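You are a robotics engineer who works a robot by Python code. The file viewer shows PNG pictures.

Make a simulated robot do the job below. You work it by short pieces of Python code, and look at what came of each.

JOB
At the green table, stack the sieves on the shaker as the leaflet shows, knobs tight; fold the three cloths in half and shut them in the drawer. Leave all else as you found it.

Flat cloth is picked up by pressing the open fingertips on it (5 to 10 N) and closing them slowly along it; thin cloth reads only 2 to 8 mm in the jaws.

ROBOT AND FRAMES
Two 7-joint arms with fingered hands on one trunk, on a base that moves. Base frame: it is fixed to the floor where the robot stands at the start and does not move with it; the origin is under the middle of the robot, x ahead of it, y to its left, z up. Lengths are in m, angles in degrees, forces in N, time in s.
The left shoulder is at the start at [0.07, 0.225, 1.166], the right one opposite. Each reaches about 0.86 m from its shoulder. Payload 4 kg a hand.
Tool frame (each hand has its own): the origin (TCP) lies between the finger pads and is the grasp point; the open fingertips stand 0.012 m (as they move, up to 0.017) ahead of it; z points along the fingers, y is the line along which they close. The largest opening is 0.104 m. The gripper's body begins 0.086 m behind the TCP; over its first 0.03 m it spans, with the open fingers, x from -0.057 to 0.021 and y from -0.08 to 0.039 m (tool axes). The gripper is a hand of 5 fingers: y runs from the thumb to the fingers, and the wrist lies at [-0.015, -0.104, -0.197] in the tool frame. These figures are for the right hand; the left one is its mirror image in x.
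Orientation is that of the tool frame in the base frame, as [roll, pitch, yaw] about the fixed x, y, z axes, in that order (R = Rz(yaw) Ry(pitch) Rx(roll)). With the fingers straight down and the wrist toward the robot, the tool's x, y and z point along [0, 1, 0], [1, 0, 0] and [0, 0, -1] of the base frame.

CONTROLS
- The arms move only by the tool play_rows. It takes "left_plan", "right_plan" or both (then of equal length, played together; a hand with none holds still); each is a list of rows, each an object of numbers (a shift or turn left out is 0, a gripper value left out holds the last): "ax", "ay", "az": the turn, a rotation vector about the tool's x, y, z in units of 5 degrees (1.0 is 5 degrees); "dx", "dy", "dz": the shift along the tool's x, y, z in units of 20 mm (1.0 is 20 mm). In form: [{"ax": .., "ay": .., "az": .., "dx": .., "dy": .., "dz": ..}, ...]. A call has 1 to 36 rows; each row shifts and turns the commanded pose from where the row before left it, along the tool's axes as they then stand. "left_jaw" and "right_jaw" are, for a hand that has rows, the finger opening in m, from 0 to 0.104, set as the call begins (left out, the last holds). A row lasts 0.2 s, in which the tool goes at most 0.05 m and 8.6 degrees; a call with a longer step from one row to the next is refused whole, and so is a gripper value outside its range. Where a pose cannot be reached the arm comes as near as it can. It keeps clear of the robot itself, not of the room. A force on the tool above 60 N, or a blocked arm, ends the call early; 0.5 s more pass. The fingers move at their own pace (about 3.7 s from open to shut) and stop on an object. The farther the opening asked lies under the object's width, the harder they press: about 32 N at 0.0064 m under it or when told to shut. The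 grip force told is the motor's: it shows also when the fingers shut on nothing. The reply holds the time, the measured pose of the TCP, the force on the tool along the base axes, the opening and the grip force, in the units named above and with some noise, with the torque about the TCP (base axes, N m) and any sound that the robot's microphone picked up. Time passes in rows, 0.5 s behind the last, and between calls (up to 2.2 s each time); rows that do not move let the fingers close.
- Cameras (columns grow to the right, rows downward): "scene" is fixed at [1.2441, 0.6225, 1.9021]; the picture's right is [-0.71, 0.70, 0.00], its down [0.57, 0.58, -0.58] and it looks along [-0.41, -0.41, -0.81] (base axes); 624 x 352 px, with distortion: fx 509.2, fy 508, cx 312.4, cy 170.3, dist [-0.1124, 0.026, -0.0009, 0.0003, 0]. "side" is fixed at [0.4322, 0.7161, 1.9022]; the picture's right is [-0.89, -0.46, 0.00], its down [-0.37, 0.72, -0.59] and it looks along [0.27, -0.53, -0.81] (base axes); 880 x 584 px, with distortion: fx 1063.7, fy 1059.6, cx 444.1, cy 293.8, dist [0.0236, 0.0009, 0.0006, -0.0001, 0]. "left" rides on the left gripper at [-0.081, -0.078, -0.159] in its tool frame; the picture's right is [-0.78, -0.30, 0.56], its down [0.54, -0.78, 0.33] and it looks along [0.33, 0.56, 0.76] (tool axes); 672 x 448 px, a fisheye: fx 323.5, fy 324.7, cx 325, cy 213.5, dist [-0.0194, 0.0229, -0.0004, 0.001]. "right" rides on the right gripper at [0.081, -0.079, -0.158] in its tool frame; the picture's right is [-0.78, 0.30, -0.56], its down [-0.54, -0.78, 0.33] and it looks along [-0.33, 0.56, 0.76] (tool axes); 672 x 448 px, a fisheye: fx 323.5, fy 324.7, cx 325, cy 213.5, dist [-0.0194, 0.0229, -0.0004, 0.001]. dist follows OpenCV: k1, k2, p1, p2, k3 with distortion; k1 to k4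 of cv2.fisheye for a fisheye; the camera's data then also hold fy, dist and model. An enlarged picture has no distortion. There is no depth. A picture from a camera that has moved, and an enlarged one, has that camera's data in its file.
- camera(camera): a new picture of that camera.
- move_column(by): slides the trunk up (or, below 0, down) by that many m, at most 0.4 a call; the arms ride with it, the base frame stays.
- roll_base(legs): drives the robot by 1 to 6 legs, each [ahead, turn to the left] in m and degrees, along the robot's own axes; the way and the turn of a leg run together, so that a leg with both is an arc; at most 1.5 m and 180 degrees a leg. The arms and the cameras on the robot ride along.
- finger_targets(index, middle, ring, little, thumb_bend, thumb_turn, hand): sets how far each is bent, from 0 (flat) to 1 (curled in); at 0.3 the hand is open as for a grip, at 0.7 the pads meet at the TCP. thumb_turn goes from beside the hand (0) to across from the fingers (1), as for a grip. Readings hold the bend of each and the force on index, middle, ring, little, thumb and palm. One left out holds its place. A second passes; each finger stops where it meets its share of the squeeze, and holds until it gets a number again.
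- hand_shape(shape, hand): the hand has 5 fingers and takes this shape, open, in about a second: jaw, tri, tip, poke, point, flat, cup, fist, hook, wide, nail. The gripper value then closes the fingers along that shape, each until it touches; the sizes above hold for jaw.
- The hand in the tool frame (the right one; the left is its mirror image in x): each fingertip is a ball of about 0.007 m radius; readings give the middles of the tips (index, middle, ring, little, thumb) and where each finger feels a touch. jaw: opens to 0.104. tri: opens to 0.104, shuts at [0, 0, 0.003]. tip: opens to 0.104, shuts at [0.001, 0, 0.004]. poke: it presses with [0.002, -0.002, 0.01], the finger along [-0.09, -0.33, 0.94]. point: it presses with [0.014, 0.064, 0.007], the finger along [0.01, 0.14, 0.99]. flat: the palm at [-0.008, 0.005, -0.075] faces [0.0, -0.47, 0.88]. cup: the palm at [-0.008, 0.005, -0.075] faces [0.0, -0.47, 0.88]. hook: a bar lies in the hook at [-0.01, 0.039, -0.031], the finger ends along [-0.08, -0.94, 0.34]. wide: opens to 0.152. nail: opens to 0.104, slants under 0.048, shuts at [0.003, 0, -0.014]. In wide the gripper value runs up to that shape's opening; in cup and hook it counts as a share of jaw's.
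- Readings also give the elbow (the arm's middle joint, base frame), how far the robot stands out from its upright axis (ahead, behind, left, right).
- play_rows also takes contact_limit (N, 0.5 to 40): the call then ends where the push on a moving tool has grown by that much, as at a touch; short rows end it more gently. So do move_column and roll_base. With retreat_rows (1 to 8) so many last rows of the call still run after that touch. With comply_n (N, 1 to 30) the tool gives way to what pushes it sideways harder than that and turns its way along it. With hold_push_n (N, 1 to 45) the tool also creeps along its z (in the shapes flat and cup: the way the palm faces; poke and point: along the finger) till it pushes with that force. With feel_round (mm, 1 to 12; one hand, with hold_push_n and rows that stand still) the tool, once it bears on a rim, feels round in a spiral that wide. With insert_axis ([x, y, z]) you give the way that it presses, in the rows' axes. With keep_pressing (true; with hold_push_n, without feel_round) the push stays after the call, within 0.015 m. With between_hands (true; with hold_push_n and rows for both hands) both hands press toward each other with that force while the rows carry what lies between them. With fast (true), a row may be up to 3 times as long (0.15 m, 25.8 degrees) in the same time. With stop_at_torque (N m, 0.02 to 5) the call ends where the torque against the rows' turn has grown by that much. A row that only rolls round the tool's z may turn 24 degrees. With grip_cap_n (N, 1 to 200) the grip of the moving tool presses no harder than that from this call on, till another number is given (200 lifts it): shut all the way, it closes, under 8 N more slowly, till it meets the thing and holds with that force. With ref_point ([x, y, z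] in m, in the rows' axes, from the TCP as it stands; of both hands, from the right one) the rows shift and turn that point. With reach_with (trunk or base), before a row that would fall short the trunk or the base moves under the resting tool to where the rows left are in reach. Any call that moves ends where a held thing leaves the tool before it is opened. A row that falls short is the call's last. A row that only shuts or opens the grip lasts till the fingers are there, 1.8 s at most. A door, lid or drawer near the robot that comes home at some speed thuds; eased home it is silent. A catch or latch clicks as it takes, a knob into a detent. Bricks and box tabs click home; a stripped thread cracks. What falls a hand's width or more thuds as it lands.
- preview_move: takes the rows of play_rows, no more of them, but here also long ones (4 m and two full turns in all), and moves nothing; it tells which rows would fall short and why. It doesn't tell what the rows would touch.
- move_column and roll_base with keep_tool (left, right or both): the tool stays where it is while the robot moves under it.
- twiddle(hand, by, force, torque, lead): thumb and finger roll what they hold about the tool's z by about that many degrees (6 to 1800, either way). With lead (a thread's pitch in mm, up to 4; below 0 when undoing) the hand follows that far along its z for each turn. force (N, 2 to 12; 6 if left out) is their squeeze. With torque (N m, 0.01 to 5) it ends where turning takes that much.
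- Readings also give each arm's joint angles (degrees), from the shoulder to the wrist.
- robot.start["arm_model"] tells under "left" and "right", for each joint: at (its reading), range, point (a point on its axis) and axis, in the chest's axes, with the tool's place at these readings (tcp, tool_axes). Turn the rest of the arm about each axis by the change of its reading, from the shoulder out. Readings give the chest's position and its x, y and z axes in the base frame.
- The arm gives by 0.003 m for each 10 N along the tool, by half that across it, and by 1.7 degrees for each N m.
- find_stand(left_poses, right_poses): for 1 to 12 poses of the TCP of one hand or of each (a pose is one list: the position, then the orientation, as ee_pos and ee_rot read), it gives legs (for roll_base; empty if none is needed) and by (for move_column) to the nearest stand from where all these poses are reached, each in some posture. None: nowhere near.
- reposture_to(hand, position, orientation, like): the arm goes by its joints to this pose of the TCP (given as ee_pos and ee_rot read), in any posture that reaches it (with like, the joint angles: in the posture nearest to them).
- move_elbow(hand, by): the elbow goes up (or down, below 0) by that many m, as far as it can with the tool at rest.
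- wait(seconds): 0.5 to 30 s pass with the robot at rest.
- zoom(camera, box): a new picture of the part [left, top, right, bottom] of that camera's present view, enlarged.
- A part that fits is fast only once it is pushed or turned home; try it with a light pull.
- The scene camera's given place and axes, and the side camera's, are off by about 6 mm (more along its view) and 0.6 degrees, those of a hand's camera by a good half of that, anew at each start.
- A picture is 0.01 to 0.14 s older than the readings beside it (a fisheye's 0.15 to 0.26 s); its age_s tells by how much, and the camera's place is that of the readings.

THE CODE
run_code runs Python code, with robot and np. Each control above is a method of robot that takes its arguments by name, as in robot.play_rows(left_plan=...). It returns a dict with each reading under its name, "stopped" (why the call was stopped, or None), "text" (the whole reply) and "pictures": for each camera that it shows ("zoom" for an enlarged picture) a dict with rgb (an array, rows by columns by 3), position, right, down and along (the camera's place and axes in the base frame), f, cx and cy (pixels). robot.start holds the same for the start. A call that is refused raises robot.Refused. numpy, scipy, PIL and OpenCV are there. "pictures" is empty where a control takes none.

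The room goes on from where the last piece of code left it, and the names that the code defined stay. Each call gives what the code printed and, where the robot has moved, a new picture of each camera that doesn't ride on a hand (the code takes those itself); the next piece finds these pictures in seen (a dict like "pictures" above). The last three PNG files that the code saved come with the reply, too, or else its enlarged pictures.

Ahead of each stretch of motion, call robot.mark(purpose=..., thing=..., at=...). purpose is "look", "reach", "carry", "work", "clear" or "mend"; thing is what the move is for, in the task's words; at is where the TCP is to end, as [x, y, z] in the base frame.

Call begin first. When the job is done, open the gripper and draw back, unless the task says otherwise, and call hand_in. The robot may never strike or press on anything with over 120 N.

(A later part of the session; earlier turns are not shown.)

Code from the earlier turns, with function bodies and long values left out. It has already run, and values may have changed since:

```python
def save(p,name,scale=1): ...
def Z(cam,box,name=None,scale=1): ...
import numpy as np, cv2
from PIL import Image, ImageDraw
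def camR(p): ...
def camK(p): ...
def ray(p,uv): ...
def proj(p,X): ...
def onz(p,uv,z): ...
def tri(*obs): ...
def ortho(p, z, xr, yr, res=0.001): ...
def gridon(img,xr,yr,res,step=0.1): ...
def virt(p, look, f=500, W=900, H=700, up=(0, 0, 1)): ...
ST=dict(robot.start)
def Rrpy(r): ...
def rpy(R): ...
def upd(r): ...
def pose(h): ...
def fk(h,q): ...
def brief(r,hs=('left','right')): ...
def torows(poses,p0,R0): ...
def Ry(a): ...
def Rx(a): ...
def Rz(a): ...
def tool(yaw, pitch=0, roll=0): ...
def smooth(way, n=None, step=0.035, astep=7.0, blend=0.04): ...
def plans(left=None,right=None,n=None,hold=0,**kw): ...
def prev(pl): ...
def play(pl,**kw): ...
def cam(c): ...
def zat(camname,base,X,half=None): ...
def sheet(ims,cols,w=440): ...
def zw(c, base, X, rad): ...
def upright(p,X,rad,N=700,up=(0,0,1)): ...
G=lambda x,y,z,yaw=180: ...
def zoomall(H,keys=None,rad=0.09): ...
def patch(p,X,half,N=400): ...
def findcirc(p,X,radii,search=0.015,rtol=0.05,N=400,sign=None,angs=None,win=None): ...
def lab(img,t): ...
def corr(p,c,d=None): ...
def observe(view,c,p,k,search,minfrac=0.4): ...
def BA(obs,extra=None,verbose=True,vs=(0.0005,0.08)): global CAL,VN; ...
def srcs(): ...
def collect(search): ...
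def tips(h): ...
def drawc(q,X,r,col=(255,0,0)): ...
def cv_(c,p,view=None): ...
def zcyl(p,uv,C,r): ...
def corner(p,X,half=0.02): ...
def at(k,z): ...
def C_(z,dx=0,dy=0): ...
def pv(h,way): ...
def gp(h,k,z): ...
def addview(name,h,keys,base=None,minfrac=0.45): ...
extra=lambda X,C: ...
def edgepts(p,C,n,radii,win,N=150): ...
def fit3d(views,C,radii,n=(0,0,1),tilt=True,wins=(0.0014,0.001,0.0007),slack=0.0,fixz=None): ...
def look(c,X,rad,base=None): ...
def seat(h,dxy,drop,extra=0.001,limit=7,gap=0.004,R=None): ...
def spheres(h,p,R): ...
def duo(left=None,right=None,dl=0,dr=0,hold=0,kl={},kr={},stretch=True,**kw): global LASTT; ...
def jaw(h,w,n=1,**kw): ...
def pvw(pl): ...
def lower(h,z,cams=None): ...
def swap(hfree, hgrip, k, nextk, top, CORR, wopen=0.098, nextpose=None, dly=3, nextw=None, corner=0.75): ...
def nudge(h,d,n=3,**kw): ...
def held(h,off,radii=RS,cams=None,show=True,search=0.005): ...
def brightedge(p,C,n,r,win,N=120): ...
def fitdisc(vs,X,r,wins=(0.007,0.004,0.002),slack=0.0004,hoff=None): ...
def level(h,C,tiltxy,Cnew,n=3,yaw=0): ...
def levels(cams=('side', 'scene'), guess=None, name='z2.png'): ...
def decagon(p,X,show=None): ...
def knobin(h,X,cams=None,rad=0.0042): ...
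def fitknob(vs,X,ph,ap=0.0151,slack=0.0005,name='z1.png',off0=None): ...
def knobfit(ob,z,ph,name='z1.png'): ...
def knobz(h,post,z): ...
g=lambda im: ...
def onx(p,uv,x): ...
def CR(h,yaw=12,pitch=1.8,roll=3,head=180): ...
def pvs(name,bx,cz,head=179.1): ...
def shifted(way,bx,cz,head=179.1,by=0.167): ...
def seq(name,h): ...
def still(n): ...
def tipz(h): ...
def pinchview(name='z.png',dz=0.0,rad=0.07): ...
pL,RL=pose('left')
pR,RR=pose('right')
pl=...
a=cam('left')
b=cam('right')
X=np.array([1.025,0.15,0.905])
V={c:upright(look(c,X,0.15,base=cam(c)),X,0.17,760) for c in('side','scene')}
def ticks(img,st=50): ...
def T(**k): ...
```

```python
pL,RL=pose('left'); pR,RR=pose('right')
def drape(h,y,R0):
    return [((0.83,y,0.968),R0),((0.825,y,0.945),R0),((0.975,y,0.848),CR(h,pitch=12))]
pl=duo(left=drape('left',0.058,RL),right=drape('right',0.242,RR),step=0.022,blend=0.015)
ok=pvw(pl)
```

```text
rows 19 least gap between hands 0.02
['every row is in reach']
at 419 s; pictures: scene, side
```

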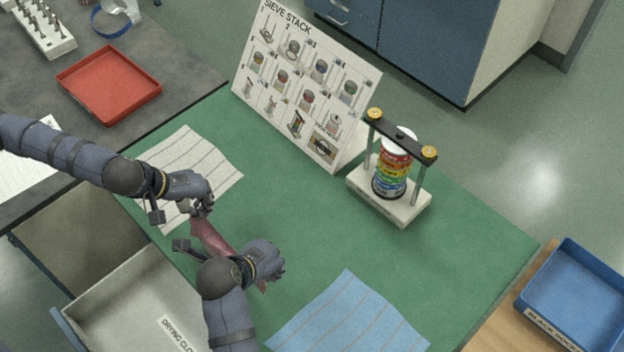

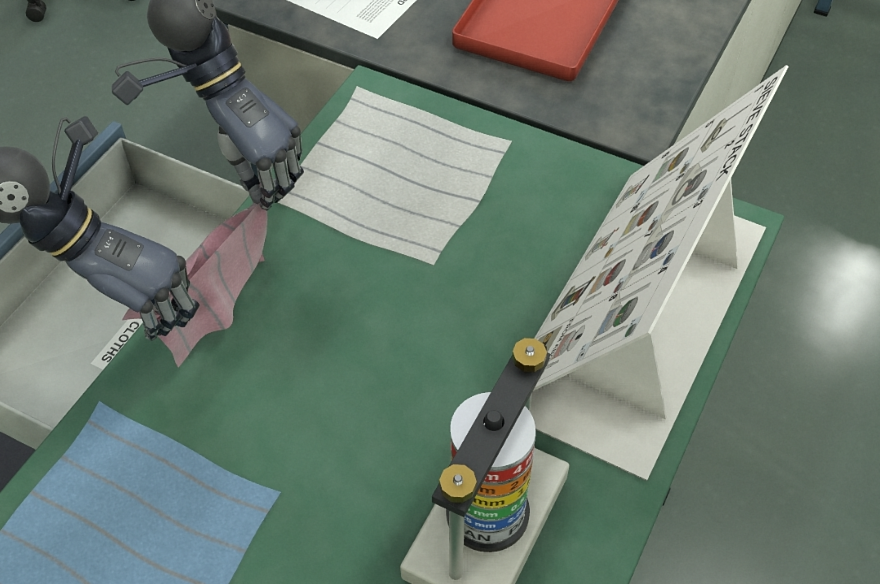

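```python
print('s4',T(left=(540,348),right=(497,460)))
print('s3',T(left=(440,420),right=(395,448)))
print('s2',T(left=(347,466),right=(330,428)))
print('s1',T(left=(283,514),right=(250,395)))
print('s5',T(left=(607,374),right=(562,545)))
print('corner',T(left=(170,567),right=(161,371)),T(left=(170,567),right=(161,371),scene=(223,243)))
ims=[]
for c in('left','right'):
    X=np.array([1.04,0.09,0.88]); p=look(c,X,0.09,base=cam(c)); V[c+'2']=upright(p,X,0.1,760); ims.append(ticks(g(V[c+'2']['rgb'])))
Image.fromarray(np.hstack(ims)).save('z1.png')
```

```text
s4 (array([1.051, 0.207, 0.936]), array([0.0012, 0.0012]))
s3 (array([1.05 , 0.168, 0.896]), array([0.0011, 0.0011]))
s2 (array([1.037, 0.124, 0.84 ]), array([0.0006, 0.0006]))
s1 (array([1.05 , 0.087, 0.874]), array([0.0037, 0.0037]))
s5 (array([1.064, 0.243, 0.908]), array([0.0029, 0.0029]))
corner (array([1.05 , 0.028, 0.858]), array([0.0002, 0.0002])) (array([1.051, 0.029, 0.858]), array([0.    , 0.0004, 0.0004]))
at 419 s; pictures: z1.png
```

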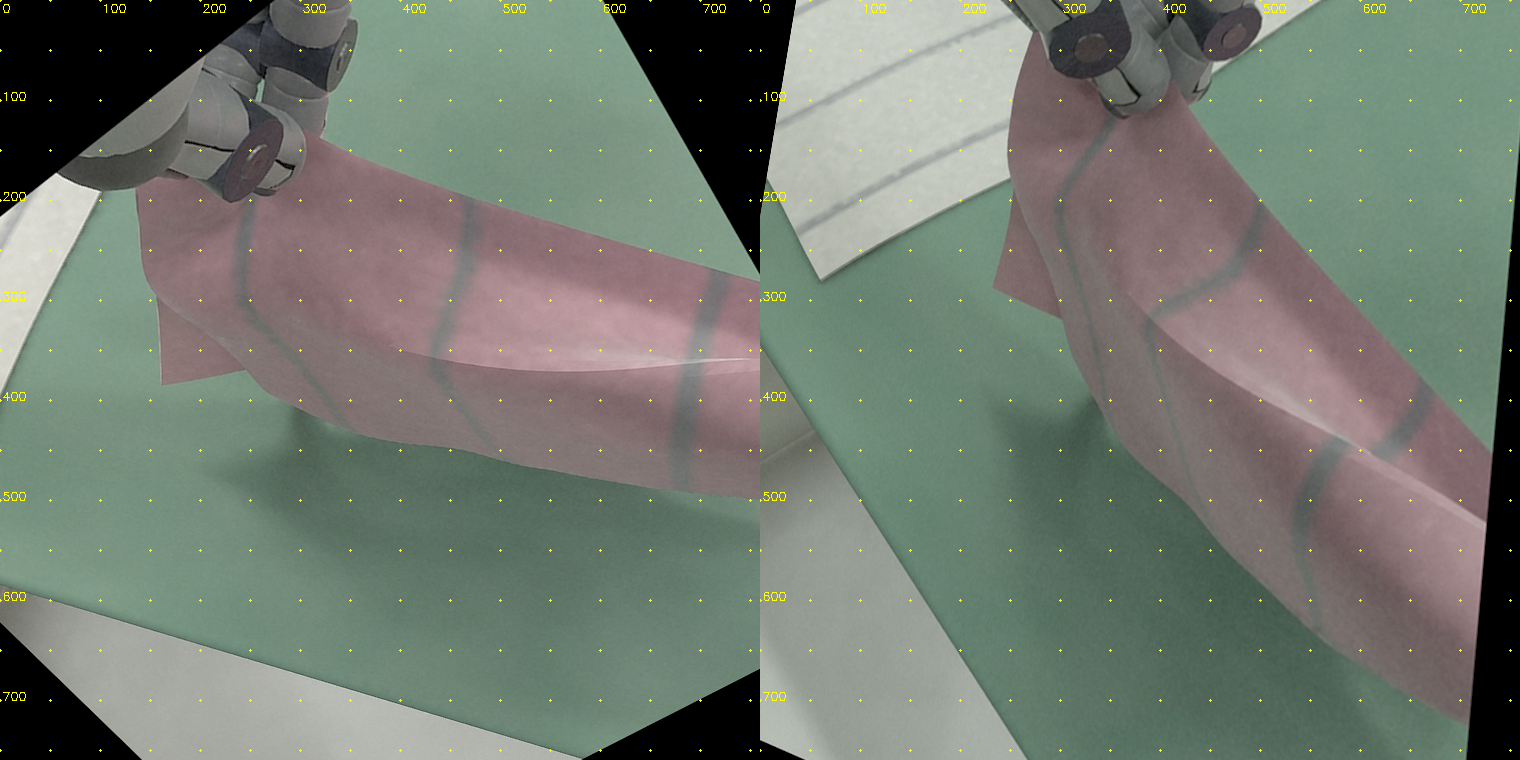

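```python
pL,RL=pose('left'); pR,RR=pose('right')
def way(h,y,R0): return [((1.0,y,0.936),R0),((0.965,y,0.928),R0)]
robot.mark(purpose='mend',thing='pink cloth',at=[1.07,0.242,0.846])
pl=duo(left=way('left',0.058,RL),right=way('right',0.242,RR),step=0.016,blend=0.015)
r=play(pl)
def views(X,rad,names=('side','scene','left','right'),N=600,name='z.png'):
    global V; V={}
    for c in names:
        V[c]=upright(look(c,X,rad,base=cam(c)) if c in('side','scene') else corr(cam(c),c),X,rad*1.1,N)
    ims=[ticks(V[c]['rgb']) for c in names]
    Image.fromarray(np.vstack([np.hstack(ims[:2]),np.hstack(ims[2:])]) if len(ims)==4 else np.hstack(ims)).save(name)
views(np.array([0.98,0.15,0.87]),0.16)
```

```text
rows 5 least gap between hands 0.02
t 420.4 stopped None base [1.5698, 0.1702, 179.2] chest [1.5741, 0.169, 1.2342]
  left [0.965, 0.0578, 0.9279] [179.7, 3.1, -102.0] F [0.4, 1.3, 0.1] T [-0.01, 0.2, -0.08] w 0.0008 g 25.2 jaw ff [0.1, 0.0, 0.0, 0.0, 0.0, 0.1] q [71.8, 38.8, -84.5, 96.5, 46.9, -59.5, 56.4] el [1.241, -0.242, 1.152]
  right [0.9652, 0.2422, 0.9283] [179.8, -3.1, -77.8] F [-0.5, -3.1, 0.0] T [0.22, -0.08, 0.01] w 0.0008 g 25.0 jaw ff [0.1, 0.1, 0.0, 0.0, 0.0, 0.0] q [52.8, 24.6, -56.9, 92.8, 34.1, -74.2, 42.1] el [1.259, 0.521, 1.057]
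  > left joints allow a turn about the tool's z of: [130.0, -150.0]
  > right joints allow a turn about the tool's z of: [130.0, -120.0]
at 421 s; pictures: scene, side, z.png
```

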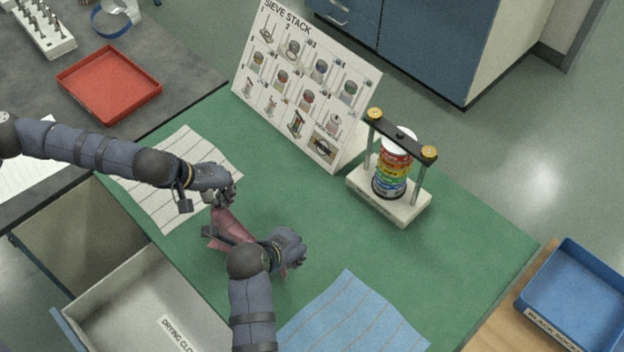

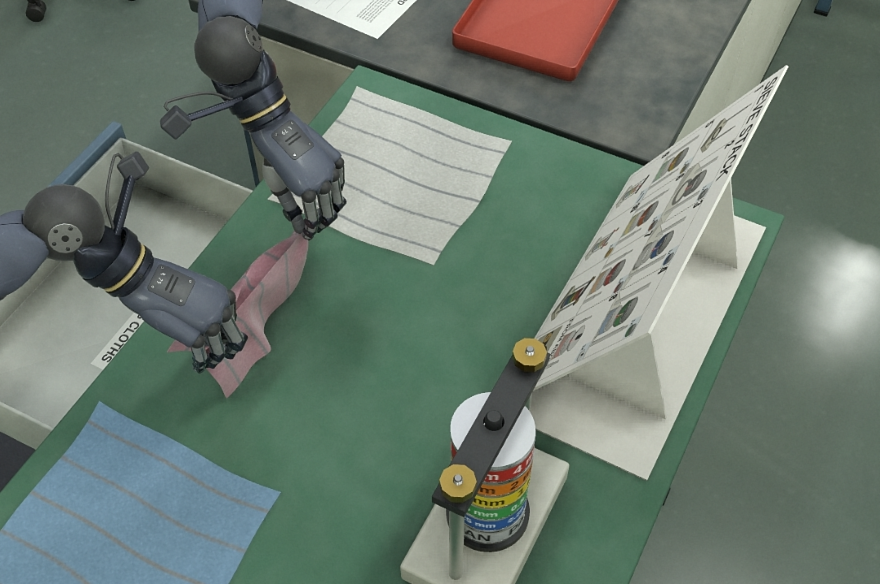

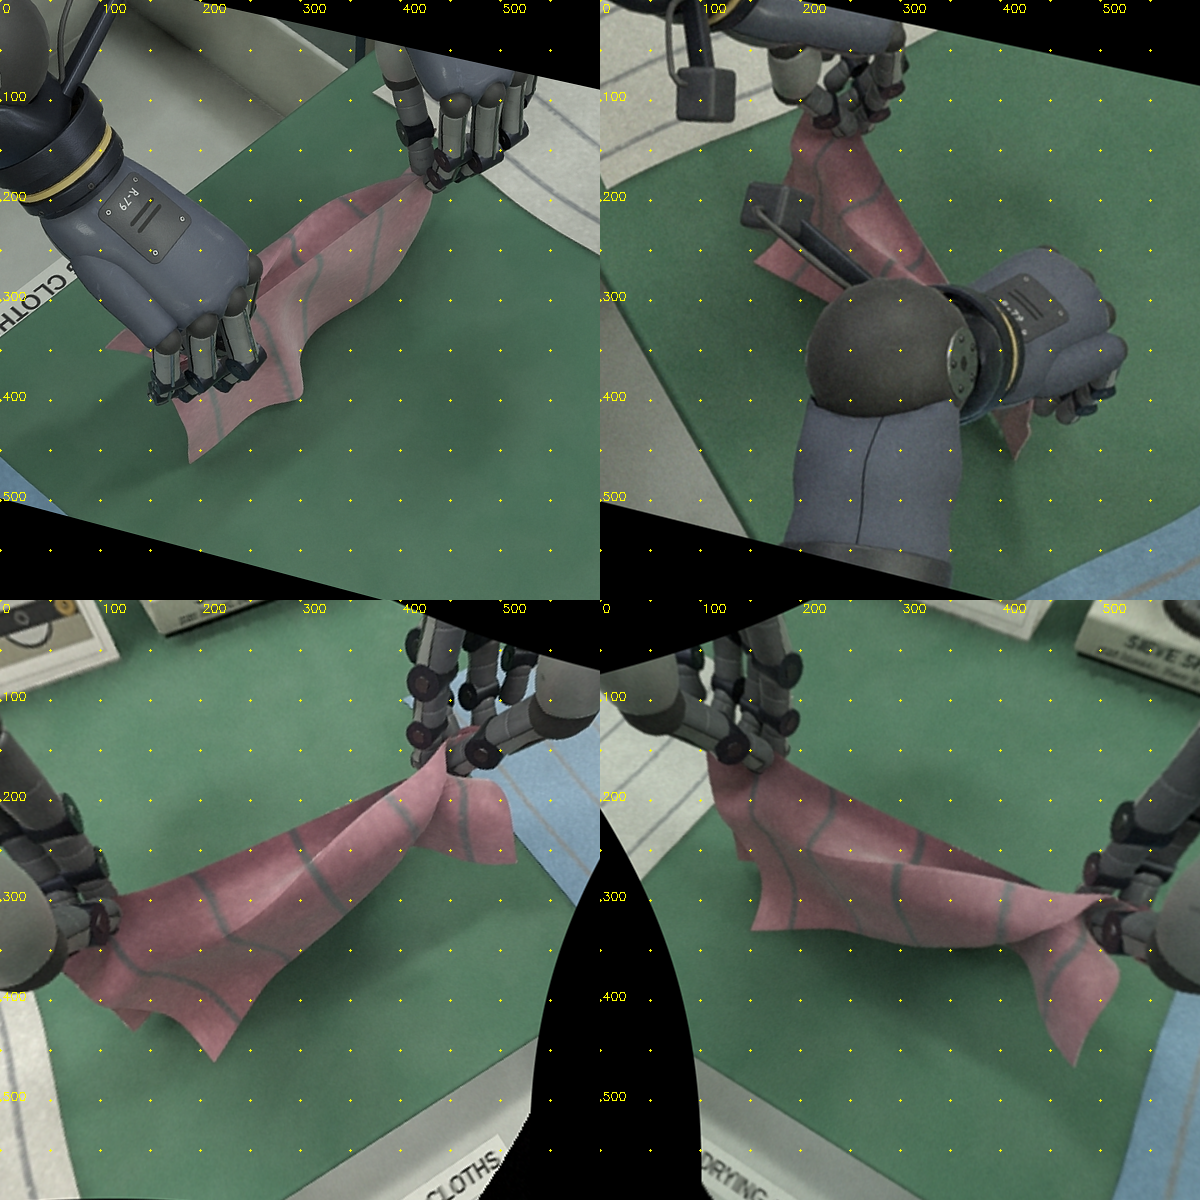

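```python
pL,RL=pose('left'); pR,RR=pose('right')
def way(h,y,R0): return [((0.968,y,0.915),R0),((1.02,y,0.885),R0),((1.065,y,0.848),R0)]
pl=duo(left=way('left',0.058,RL),right=way('right',0.242,RR),step=0.016,blend=0.012)
r=play(pl)
views(np.array([1.04,0.15,0.835]),0.16)
```

```text
rows 10 least gap between hands 0.02
t 423.3 stopped None base [1.5698, 0.1702, 179.2] chest [1.5739, 0.169, 1.2339]
  left [1.0642, 0.0573, 0.8466] [179.6, 3.1, -102.0] F [-0.8, 2.4, 1.1] T [-0.06, -0.1, -0.07] w 0.0008 g 25.3 jaw ff [0.1, 0.0, 0.0, 0.1, 0.1, 0.0] q [60.4, 44.5, -89.9, 111.4, 27.7, -60.0, 72.3] el [1.28, -0.269, 1.111]
  right [1.0635, 0.2417, 0.8466] [179.7, -3.1, -77.9] F [-0.4, -4.5, 0.6] T [0.02, -0.02, 0.06] w 0.0009 g 25.0 jaw ff [0.0, 0.1, 0.1, 0.0, 0.1, 0.1] q [38.4, 31.1, -61.9, 107.8, 21.2, -72.1, 52.9] el [1.322, 0.553, 1.011]
  > left joints allow a turn about the tool's z of: [40.0, -120.0]
  > right joints allow a turn about the tool's z of: [70.0, -210.0]
at 423 s; pictures: scene, side, z.png
```

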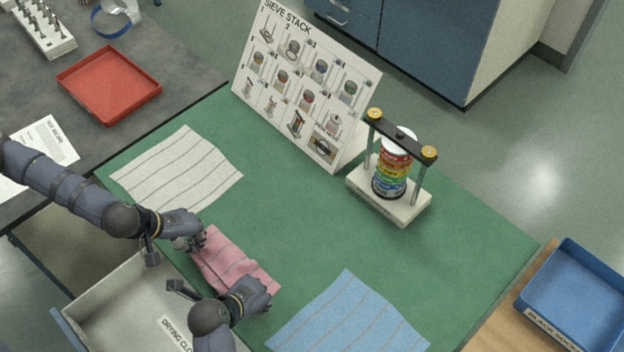

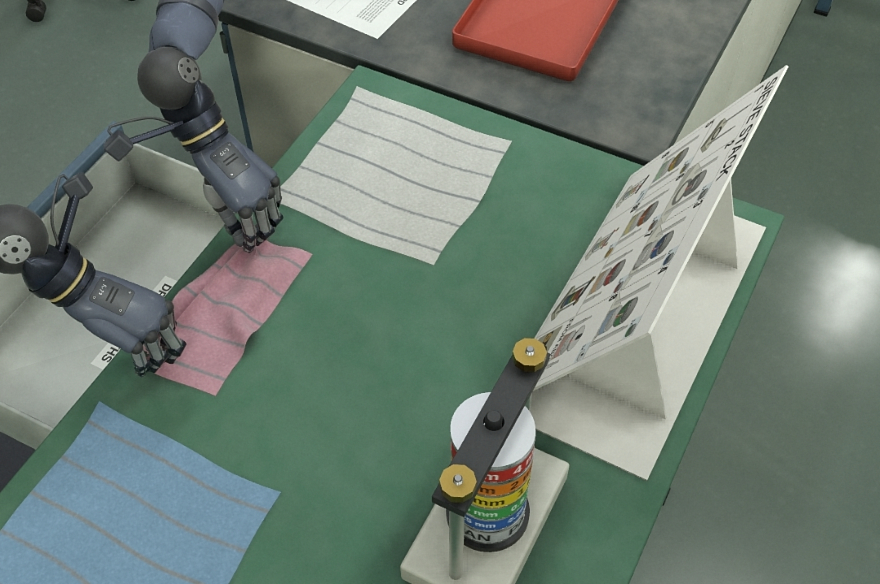

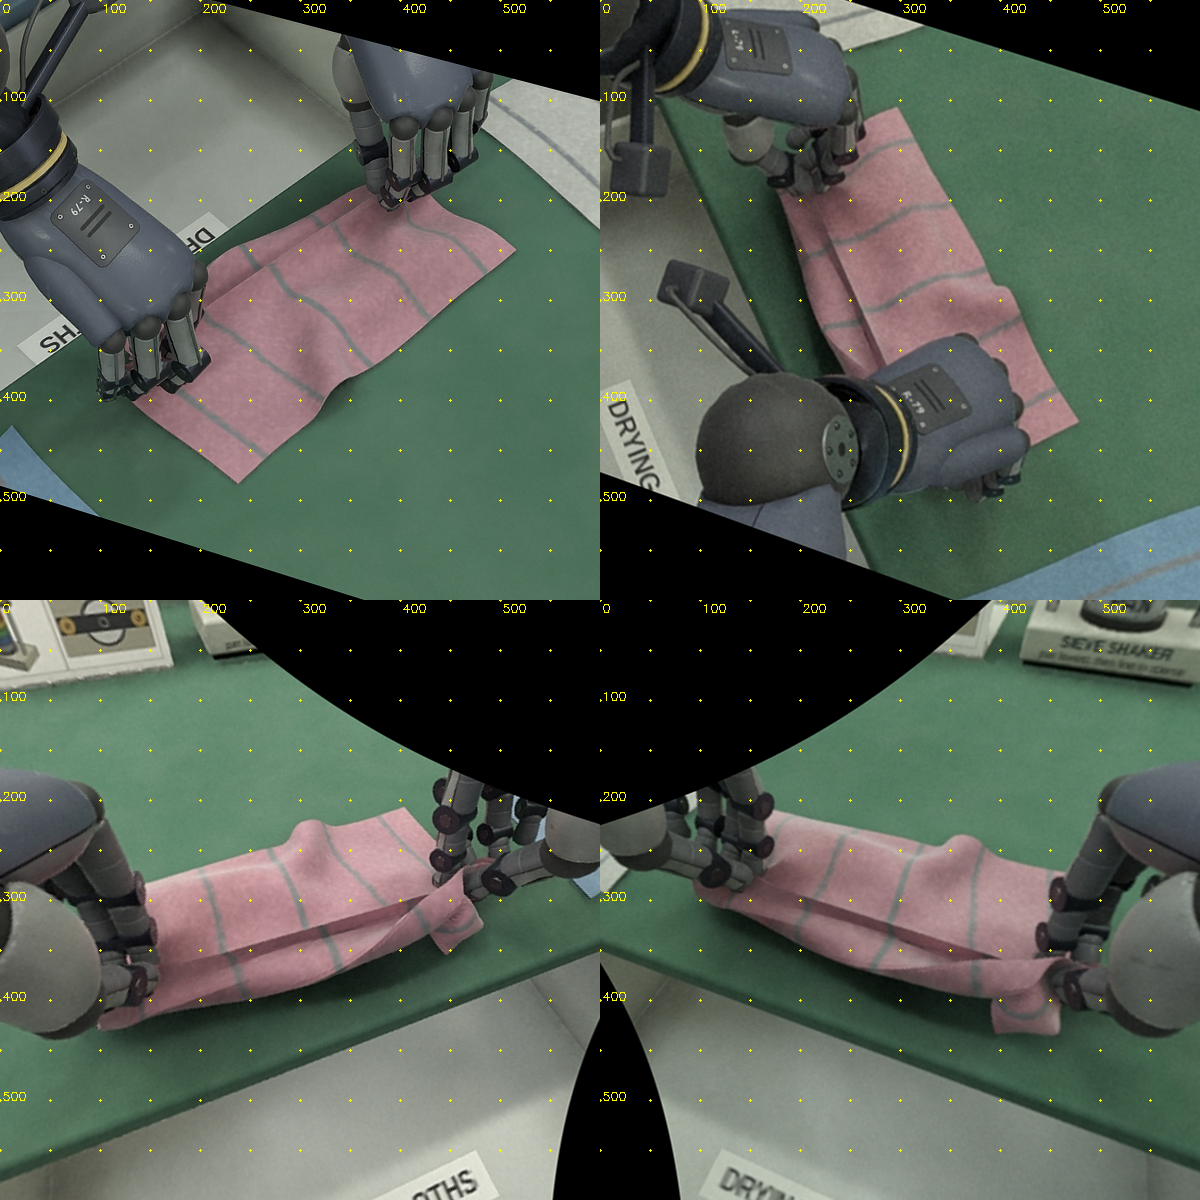

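```python
robot.mark(purpose='mend',thing='pink cloth',at=[1.01,0.242,0.865])
r=play(still(1),left_jaw=0.03,right_jaw=0.03)
pL,RL=pose('left'); pR,RR=pose('right')
def way(h,y,p,R0): return [(p+[0,0,0.026],R0),((1.005,y,0.868),CR(h,pitch=-3))]
pl=duo(left=way('left',0.058,pL,RL),right=way('right',0.242,pR,RR),step=0.016,blend=0.012)
r=play(pl)
views(np.array([1.04,0.15,0.83]),0.16)
print(tipz('left'),tipz('right'),sep='\n')
```

```text
t 424.4 stopped None base [1.5698, 0.1702, 179.2] chest [1.574, 0.169, 1.2339]
  left [1.0639, 0.0567, 0.8469] [179.7, 3.0, -102.0] F [-0.8, -0.2, 0.6] T [-0.1, -0.05, -0.07] w 0.0304 g 0.1 jaw ff [0.0, 0.1, 0.1, 0.0, 0.0, 0.0] q [60.5, 44.6, -89.9, 111.4, 27.8, -60.0, 72.1] el [1.28, -0.269, 1.111]
  right [1.0632, 0.2423, 0.8468] [179.7, -3.0, -77.9] F [-0.4, -1.9, 0.5] T [0.07, -0.02, 0.05] w 0.029 g 0.1 jaw ff [0.1, 0.1, 0.1, 0.0, 0.1, 0.0] q [38.4, 31.1, -61.9, 107.8, 21.3, -72.1, 52.8] el [1.321, 0.553, 1.011]
  > left_mean force: [-0.84, 0.77, 0.81]
  > right_mean force: [-0.44, -2.84, 0.52]
  > left joints allow a turn about the tool's z of: [40.0, -120.0]
  > right joints allow a turn about the tool's z of: [70.0, -210.0]
rows 7 least gap between hands 0.016
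t 426.3 stopped None base [1.5698, 0.1702, 179.2] chest [1.5741, 0.169, 1.2344]
  left [1.0054, 0.0589, 0.8687] [-177.2, 3.0, -102.0] F [0.0, 0.8, -0.8] T [-0.17, 0.17, 0.05] w 0.0298 g 0.1 jaw ff [0.0, 0.0, 0.0, 0.0, 0.1, 0.0] q [66.0, 39.5, -87.2, 99.3, 41.4, -58.5, 61.0] el [1.253, -0.246, 1.1259]
  right [1.0057, 0.2414, 0.8679] [-177.4, -3.1, -77.9] F [0.6, -2.2, -0.2] T [0.45, 0.05, -0.15] w 0.0293 g 0.0 jaw ff [0.0, 0.0, 0.0, 0.0, 0.0, 0.0] q [46.3, 26.4, -60.1, 95.8, 30.4, -72.0, 45.6] el [1.284, 0.53, 1.032]
  > left joints allow a turn about the tool's z of: [150.0, -150.0]
  > right joints allow a turn about the tool's z of: [140.0, -130.0]
[[0.9856 0.0695 0.8641]
 [0.9818 0.0533 0.8632]
 [0.9773 0.0376 0.8663]
 [0.9708 0.0222 0.8768]
 [1.0286 0.054  0.867 ]]
[[0.9864 0.2313 0.8629]
 [0.9819 0.2465 0.8622]
 [0.9773 0.2637 0.864 ]
 [0.9727 0.2777 0.8774]
 [1.0282 0.2461 0.8658]]
at 426 s; pictures: scene, side, z.png
```

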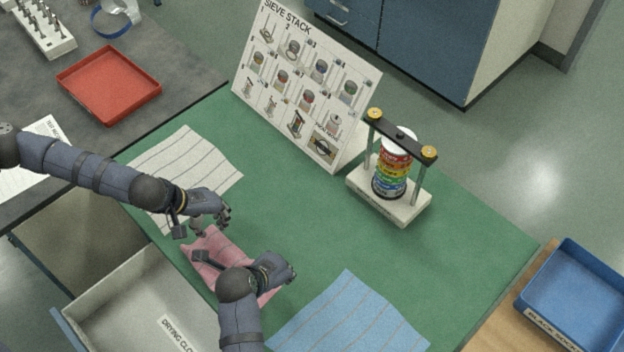

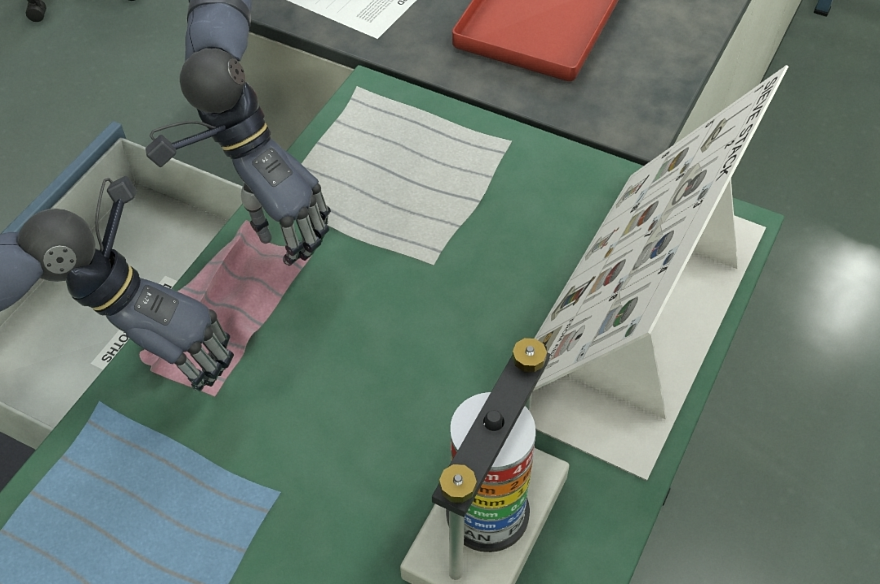

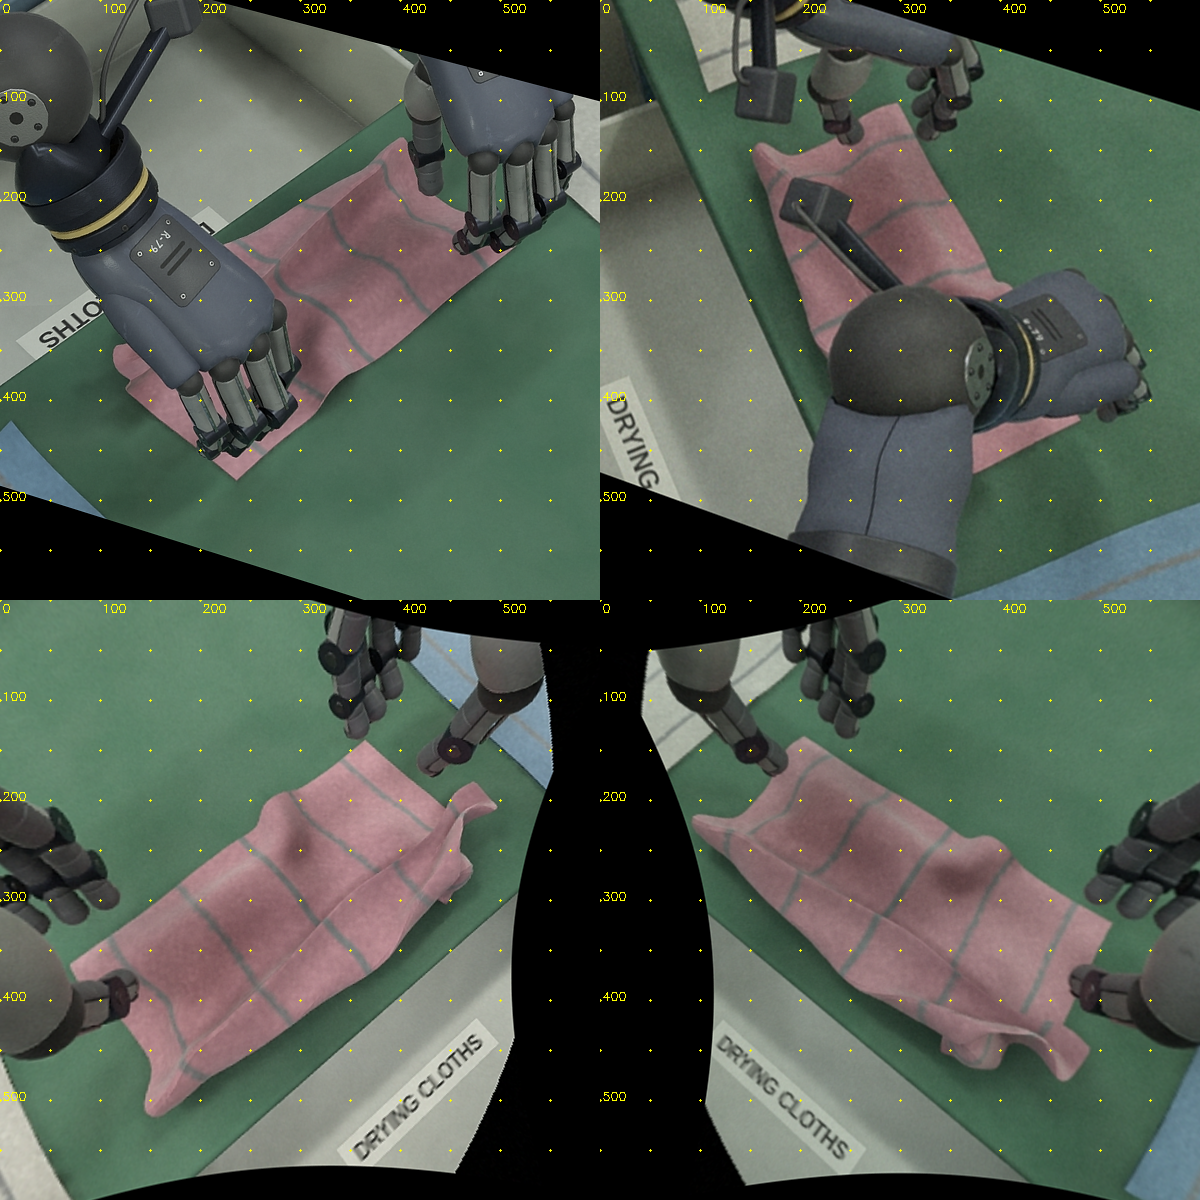

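```python
def orth4(xr,yr,z=0.824,res=0.0006,names=('side','scene','left','right'),name='o.png',marks=()):
    X=np.array([np.mean(xr),np.mean(yr),z]); rad=0.56*max(xr[1]-xr[0],yr[1]-yr[0]); ims=[]
    for c in names:
        p=look(c,X,rad,base=cam(c)) if c in('side','scene') else corr(cam(c),c)
        o=gridon(ortho(p,z,xr,yr,res),xr,yr,res,0.05)
        for m in marks: cv2.drawMarker(o,(int((yr[1]-m[1])/res),int((xr[1]-m[0])/res)),(255,0,0),0,10,1)
        ims.append(o)
    Image.fromarray(np.vstack([np.hstack(ims[:2]),np.hstack(ims[2:])]) if len(ims)==4 else np.hstack(ims)).save(name)
orth4((0.92,1.14),(-0.02,0.32),res=0.0005,marks=list(tipz('left'))+list(tipz('right')))
```

```text
at 426 s; pictures: o.png
```

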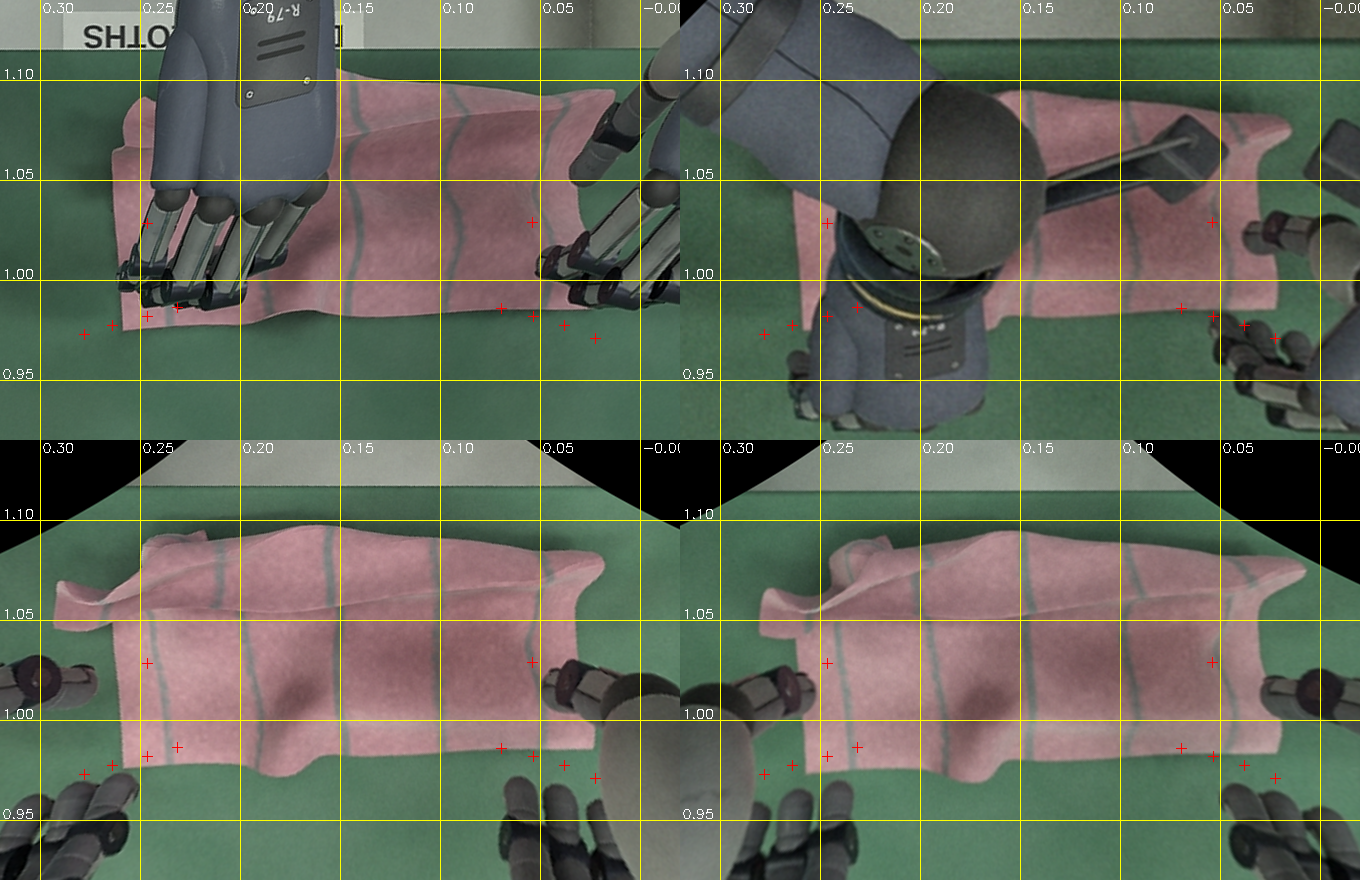

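```python
robot.mark(purpose='mend',thing='pink cloth',at=[1.002,0.234,0.834])
pl=duo(left=[((1.008,0.052,0.841),CR('left',pitch=-3))],right=[((1.002,0.234,0.841),CR('right',pitch=-3))],step=0.008)
r=play(pl,left_jaw=0.014,right_jaw=0.014)
r=play(still(4),hold_push_n=5)
print(tipz('left'),tipz('right'),sep='\n')
pL,RL=pose('left'); pR,RR=pose('right')
pl=duo(left=[(pL+[-0.06,-0.006,0],RL),((0.785,pL[1]-0.007,pL[2]),CR('left',pitch=1))],right=[(pR+[-0.056,0.007,0],RR),((0.785,pR[1]+0.008,pR[2]),CR('right',pitch=1))],step=0.018)
ok=pvw(pl)
```

```text
rows 5 least gap between hands 0.014
t 427.7 stopped None base [1.5698, 0.1702, 179.2] chest [1.574, 0.169, 1.2343]
  left [1.0079, 0.0515, 0.8404] [-177.2, 3.0, -102.0] F [-0.1, -0.7, 1.4] T [-0.13, -0.02, 0.04] w 0.0138 g 0.1 jaw ff [0.1, 0.1, 0.0, 0.0, 0.2, 0.0] q [63.9, 39.7, -89.1, 97.4, 38.8, -54.9, 62.0] el [1.258, -0.247, 1.117]
  right [1.002, 0.2343, 0.8409] [-177.0, -2.8, -77.9] F [0.3, -2.5, 1.6] T [0.44, -0.16, 0.04] w 0.013 g 0.2 jaw ff [0.1, 0.1, 0.0, 0.0, 0.0, 0.1] q [45.0, 24.3, -61.2, 91.5, 28.5, -69.0, 45.3] el [1.285, 0.518, 1.023]
  > left joints allow a turn about the tool's z of: [140.0, -160.0]
  > right joints allow a turn about the tool's z of: [130.0, -120.0]
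t 428.8 stopped None base [1.5698, 0.1702, 179.2] chest [1.5739, 0.169, 1.2343]
  left [1.0079, 0.0519, 0.8374] [-177.2, 2.9, -102.0] F [0.3, -0.5, 2.1] T [-0.16, -0.02, 0.05] w 0.0138 g 0.0 jaw ff [0.0, 0.1, 0.0, 0.0, 0.0, 0.0] q [63.6, 39.6, -89.1, 97.0, 38.5, -54.7, 62.1] el [1.258, -0.246, 1.116]
  right [1.0022, 0.234, 0.8369] [-177.0, -2.8, -77.9] F [-0.1, -2.9, 1.2] T [0.32, -0.09, -0.02] w 0.0144 g 0.0 jaw ff [0.1, 0.0, 0.0, 0.0, 0.0, 0.0] q [44.7, 24.2, -61.3, 91.1, 28.1, -68.5, 45.3] el [1.286, 0.518, 1.022]
  > left_mean force: [0.25, -0.36, 1.94]
  > right_mean force: [0.27, -2.58, 1.6]
  > left joints allow a turn about the tool's z of: [140.0, -160.0]
  > right joints allow a turn about the tool's z of: [130.0, -120.0]
[[0.9959 0.0609 0.8329]
 [0.9921 0.0442 0.8319]
 [0.9872 0.0295 0.8348]
 [0.9819 0.0134 0.8462]
 [1.023  0.049  0.8348]]
[[0.9905 0.2253 0.8326]
 [0.9872 0.2414 0.8315]
 [0.9829 0.259  0.8358]
 [0.976  0.271  0.8474]
 [1.017  0.2374 0.8347]]
rows 14 least gap between hands 0.016
['left hand would fall short: row 13, 14 (row 13: the arm is stretched; short by 0.003 m and 0.0 degrees; the last pose is in reach with the trunk moved by -0.05 m; with reach_with the robot looks for a place from which the rows are in reach)', 'right hand would fall short: row 13, 14 (row 13: the arm is stretched; short by 0.019 m and 0.0 degrees; the last pose is in reach with the trunk moved by -0.1 m; with reach_with the robot looks for a place from which the rows are in reach)']
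at 429 s; pictures: scene, side
```

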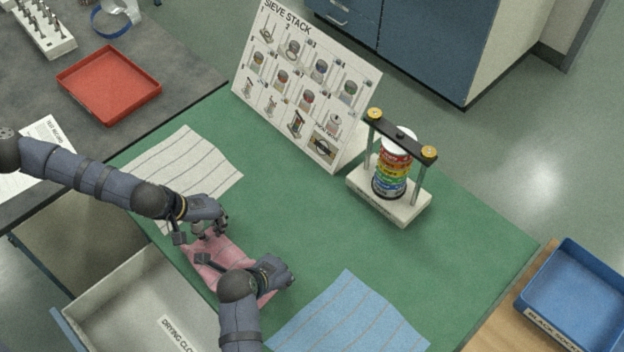

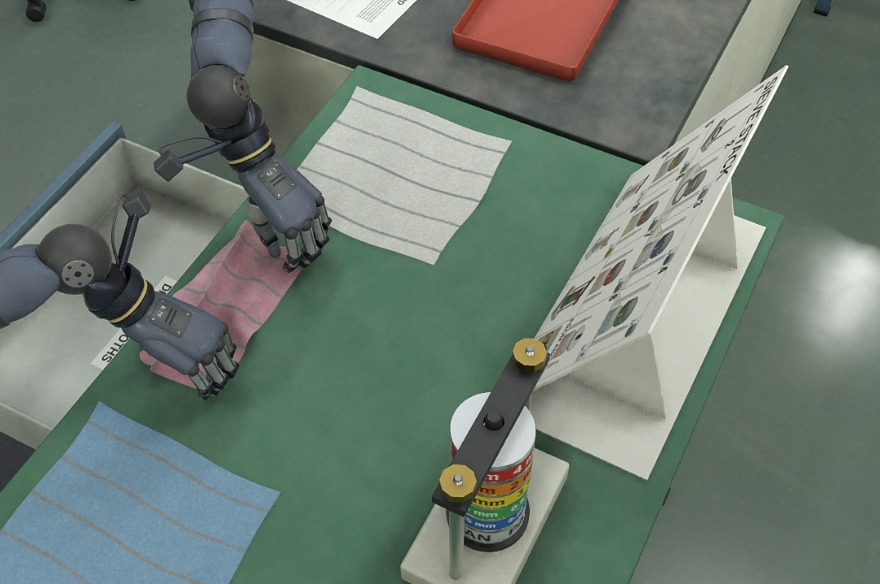

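```python
pL,RL=pose('left'); pR,RR=pose('right')
pl=duo(left=[(pL+[-0.112,-0.006,0],RL)],right=[(pR+[-0.106,0.007,0],RR)],step=0.016)
for k in pl: pl[k]=[dict(dz=0.15),dict(dz=0.05),dict(dx=0.0),dict(dx=0.0)]+pl[k]
robot.mark(purpose='mend',thing='pink cloth',at=[0.896,0.241,0.833])
r=play(pl,hold_push_n=5)
orth4((0.82,1.14),(-0.02,0.32),res=0.0006)
```

```text
rows 9 least gap between hands 0.014
t 431.9 stopped None base [1.5698, 0.1702, 179.2] chest [1.5772, 0.1688, 1.2342]
  left [0.8995, 0.0473, 0.8335] [-177.2, 3.0, -102.2] F [4.6, -2.4, 7.6] T [0.17, 0.14, -0.1] w 0.0145 g 0.0 jaw ff [0.0, 0.0, 0.0, 0.1, 0.1, 0.0] q [66.8, 27.0, -86.4, 66.5, 54.0, -45.7, 40.7] el [1.219, -0.182, 1.116]
  right [0.8995, 0.2402, 0.833] [-177.2, -2.8, -77.8] F [4.2, -2.8, 6.5] T [0.51, -0.03, -0.22] w 0.0151 g 0.0 jaw ff [0.0, 0.0, 0.0, 0.0, 0.0, 0.0] q [53.8, 13.5, -58.9, 61.1, 35.9, -57.4, 30.0] el [1.241, 0.46, 1.051]
  > left joints allow a turn about the tool's z of: [60.0, -80.0]
  > right joints allow a turn about the tool's z of: [70.0, -50.0]
at 432 s; pictures: scene, side, o.png
```

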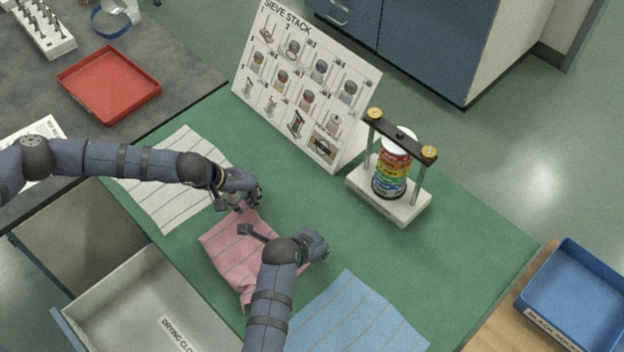

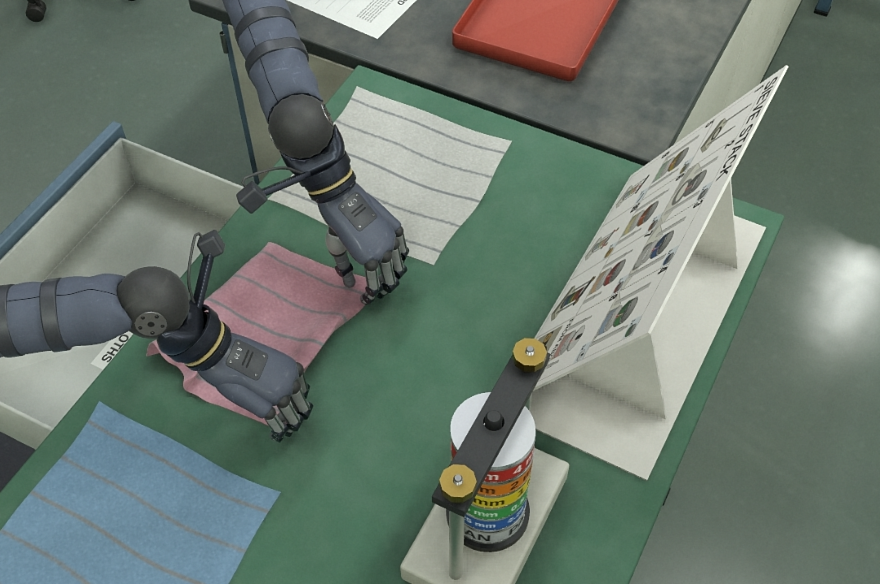

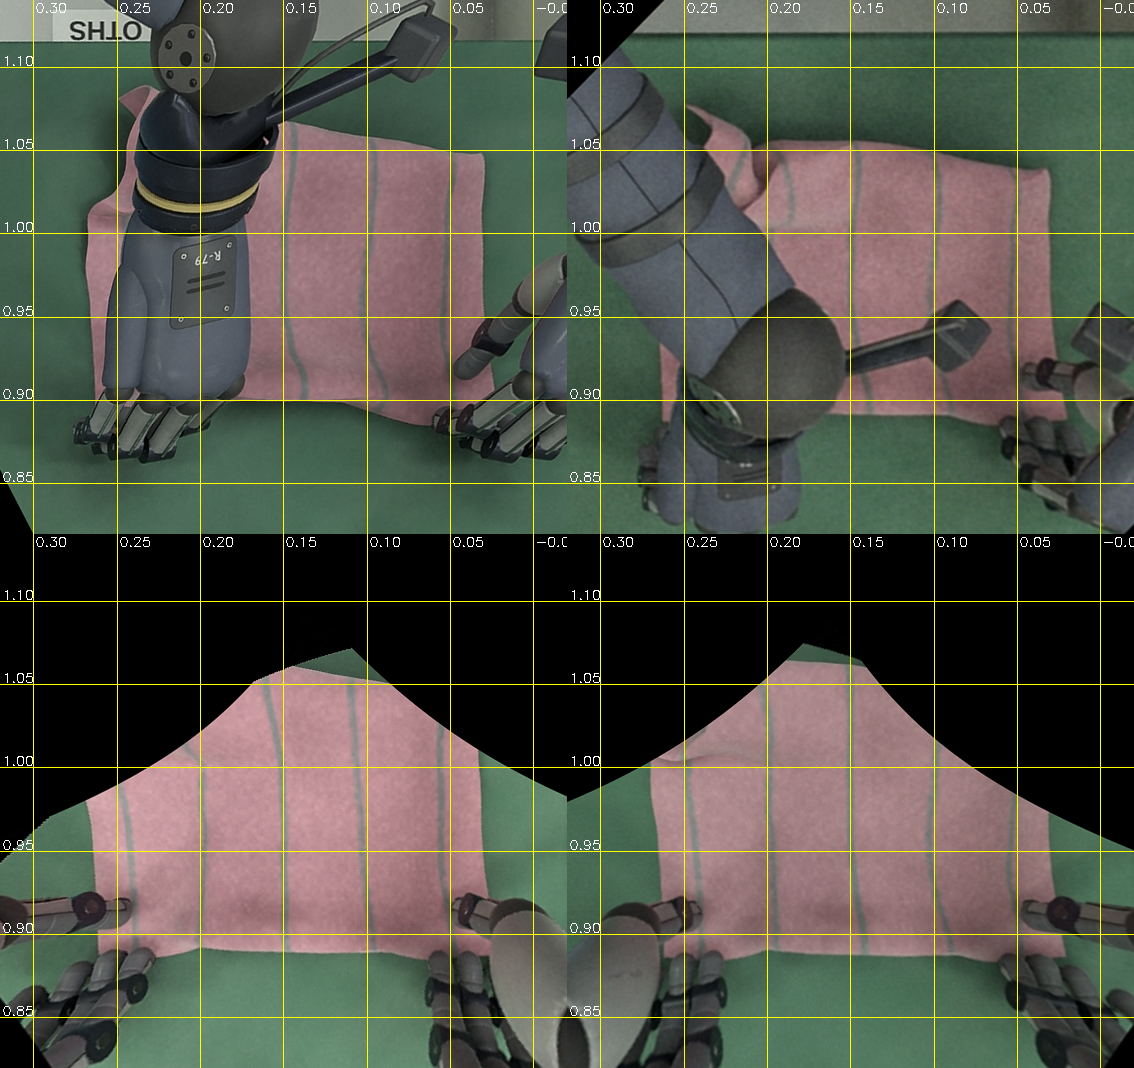

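```python
pL,RL=pose('left'); pR,RR=pose('right')
def way(h,p,xe,pe):
    return [((0.885,p[1],p[2]+0.0003),CR(h,pitch=5)),((0.82,p[1],p[2]+0.003),CR(h,pitch=17)),((xe,p[1],p[2]+0.005),CR(h,pitch=pe))]
for xe,pe in((0.735,27),(0.75,25)):
    pl=duo(left=way('left',pL,xe,pe),right=way('right',pR,xe,pe),step=0.016,astep=3.0)
    ok=pvw(pl)
X=np.array([0.70,0.15,0.83])
orth4((0.60,0.90),(-0.05,0.38),res=0.0006,names=('side','scene'))
```

```text
rows 13 least gap between hands 0.027
['left hand would fall short: row 12 (row 12: the arm is stretched; short by 0.014 m and 2.0 degrees; the last pose is in reach with the trunk moved by -0.05 m; with reach_with the robot looks for a place from which the rows are in reach)', 'right hand would fall short: row 11, 12, 13 (row 11: the arm is stretched; short by 0.01 m and 1.0 degrees; the last pose is in reach with the trunk moved by -0.1 m; with reach_with the robot looks for a place from which the rows are in reach)']
rows 13 least gap between hands 0.026
['right hand would fall short: row 12, 13 (row 12: the arm is stretched; short by 0.012 m and 1.0 degrees; the last pose is in reach with the trunk moved by -0.05 m; with reach_with the robot looks for a place from which the rows are in reach)']
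at 432 s; pictures: scene, side, o.png
```

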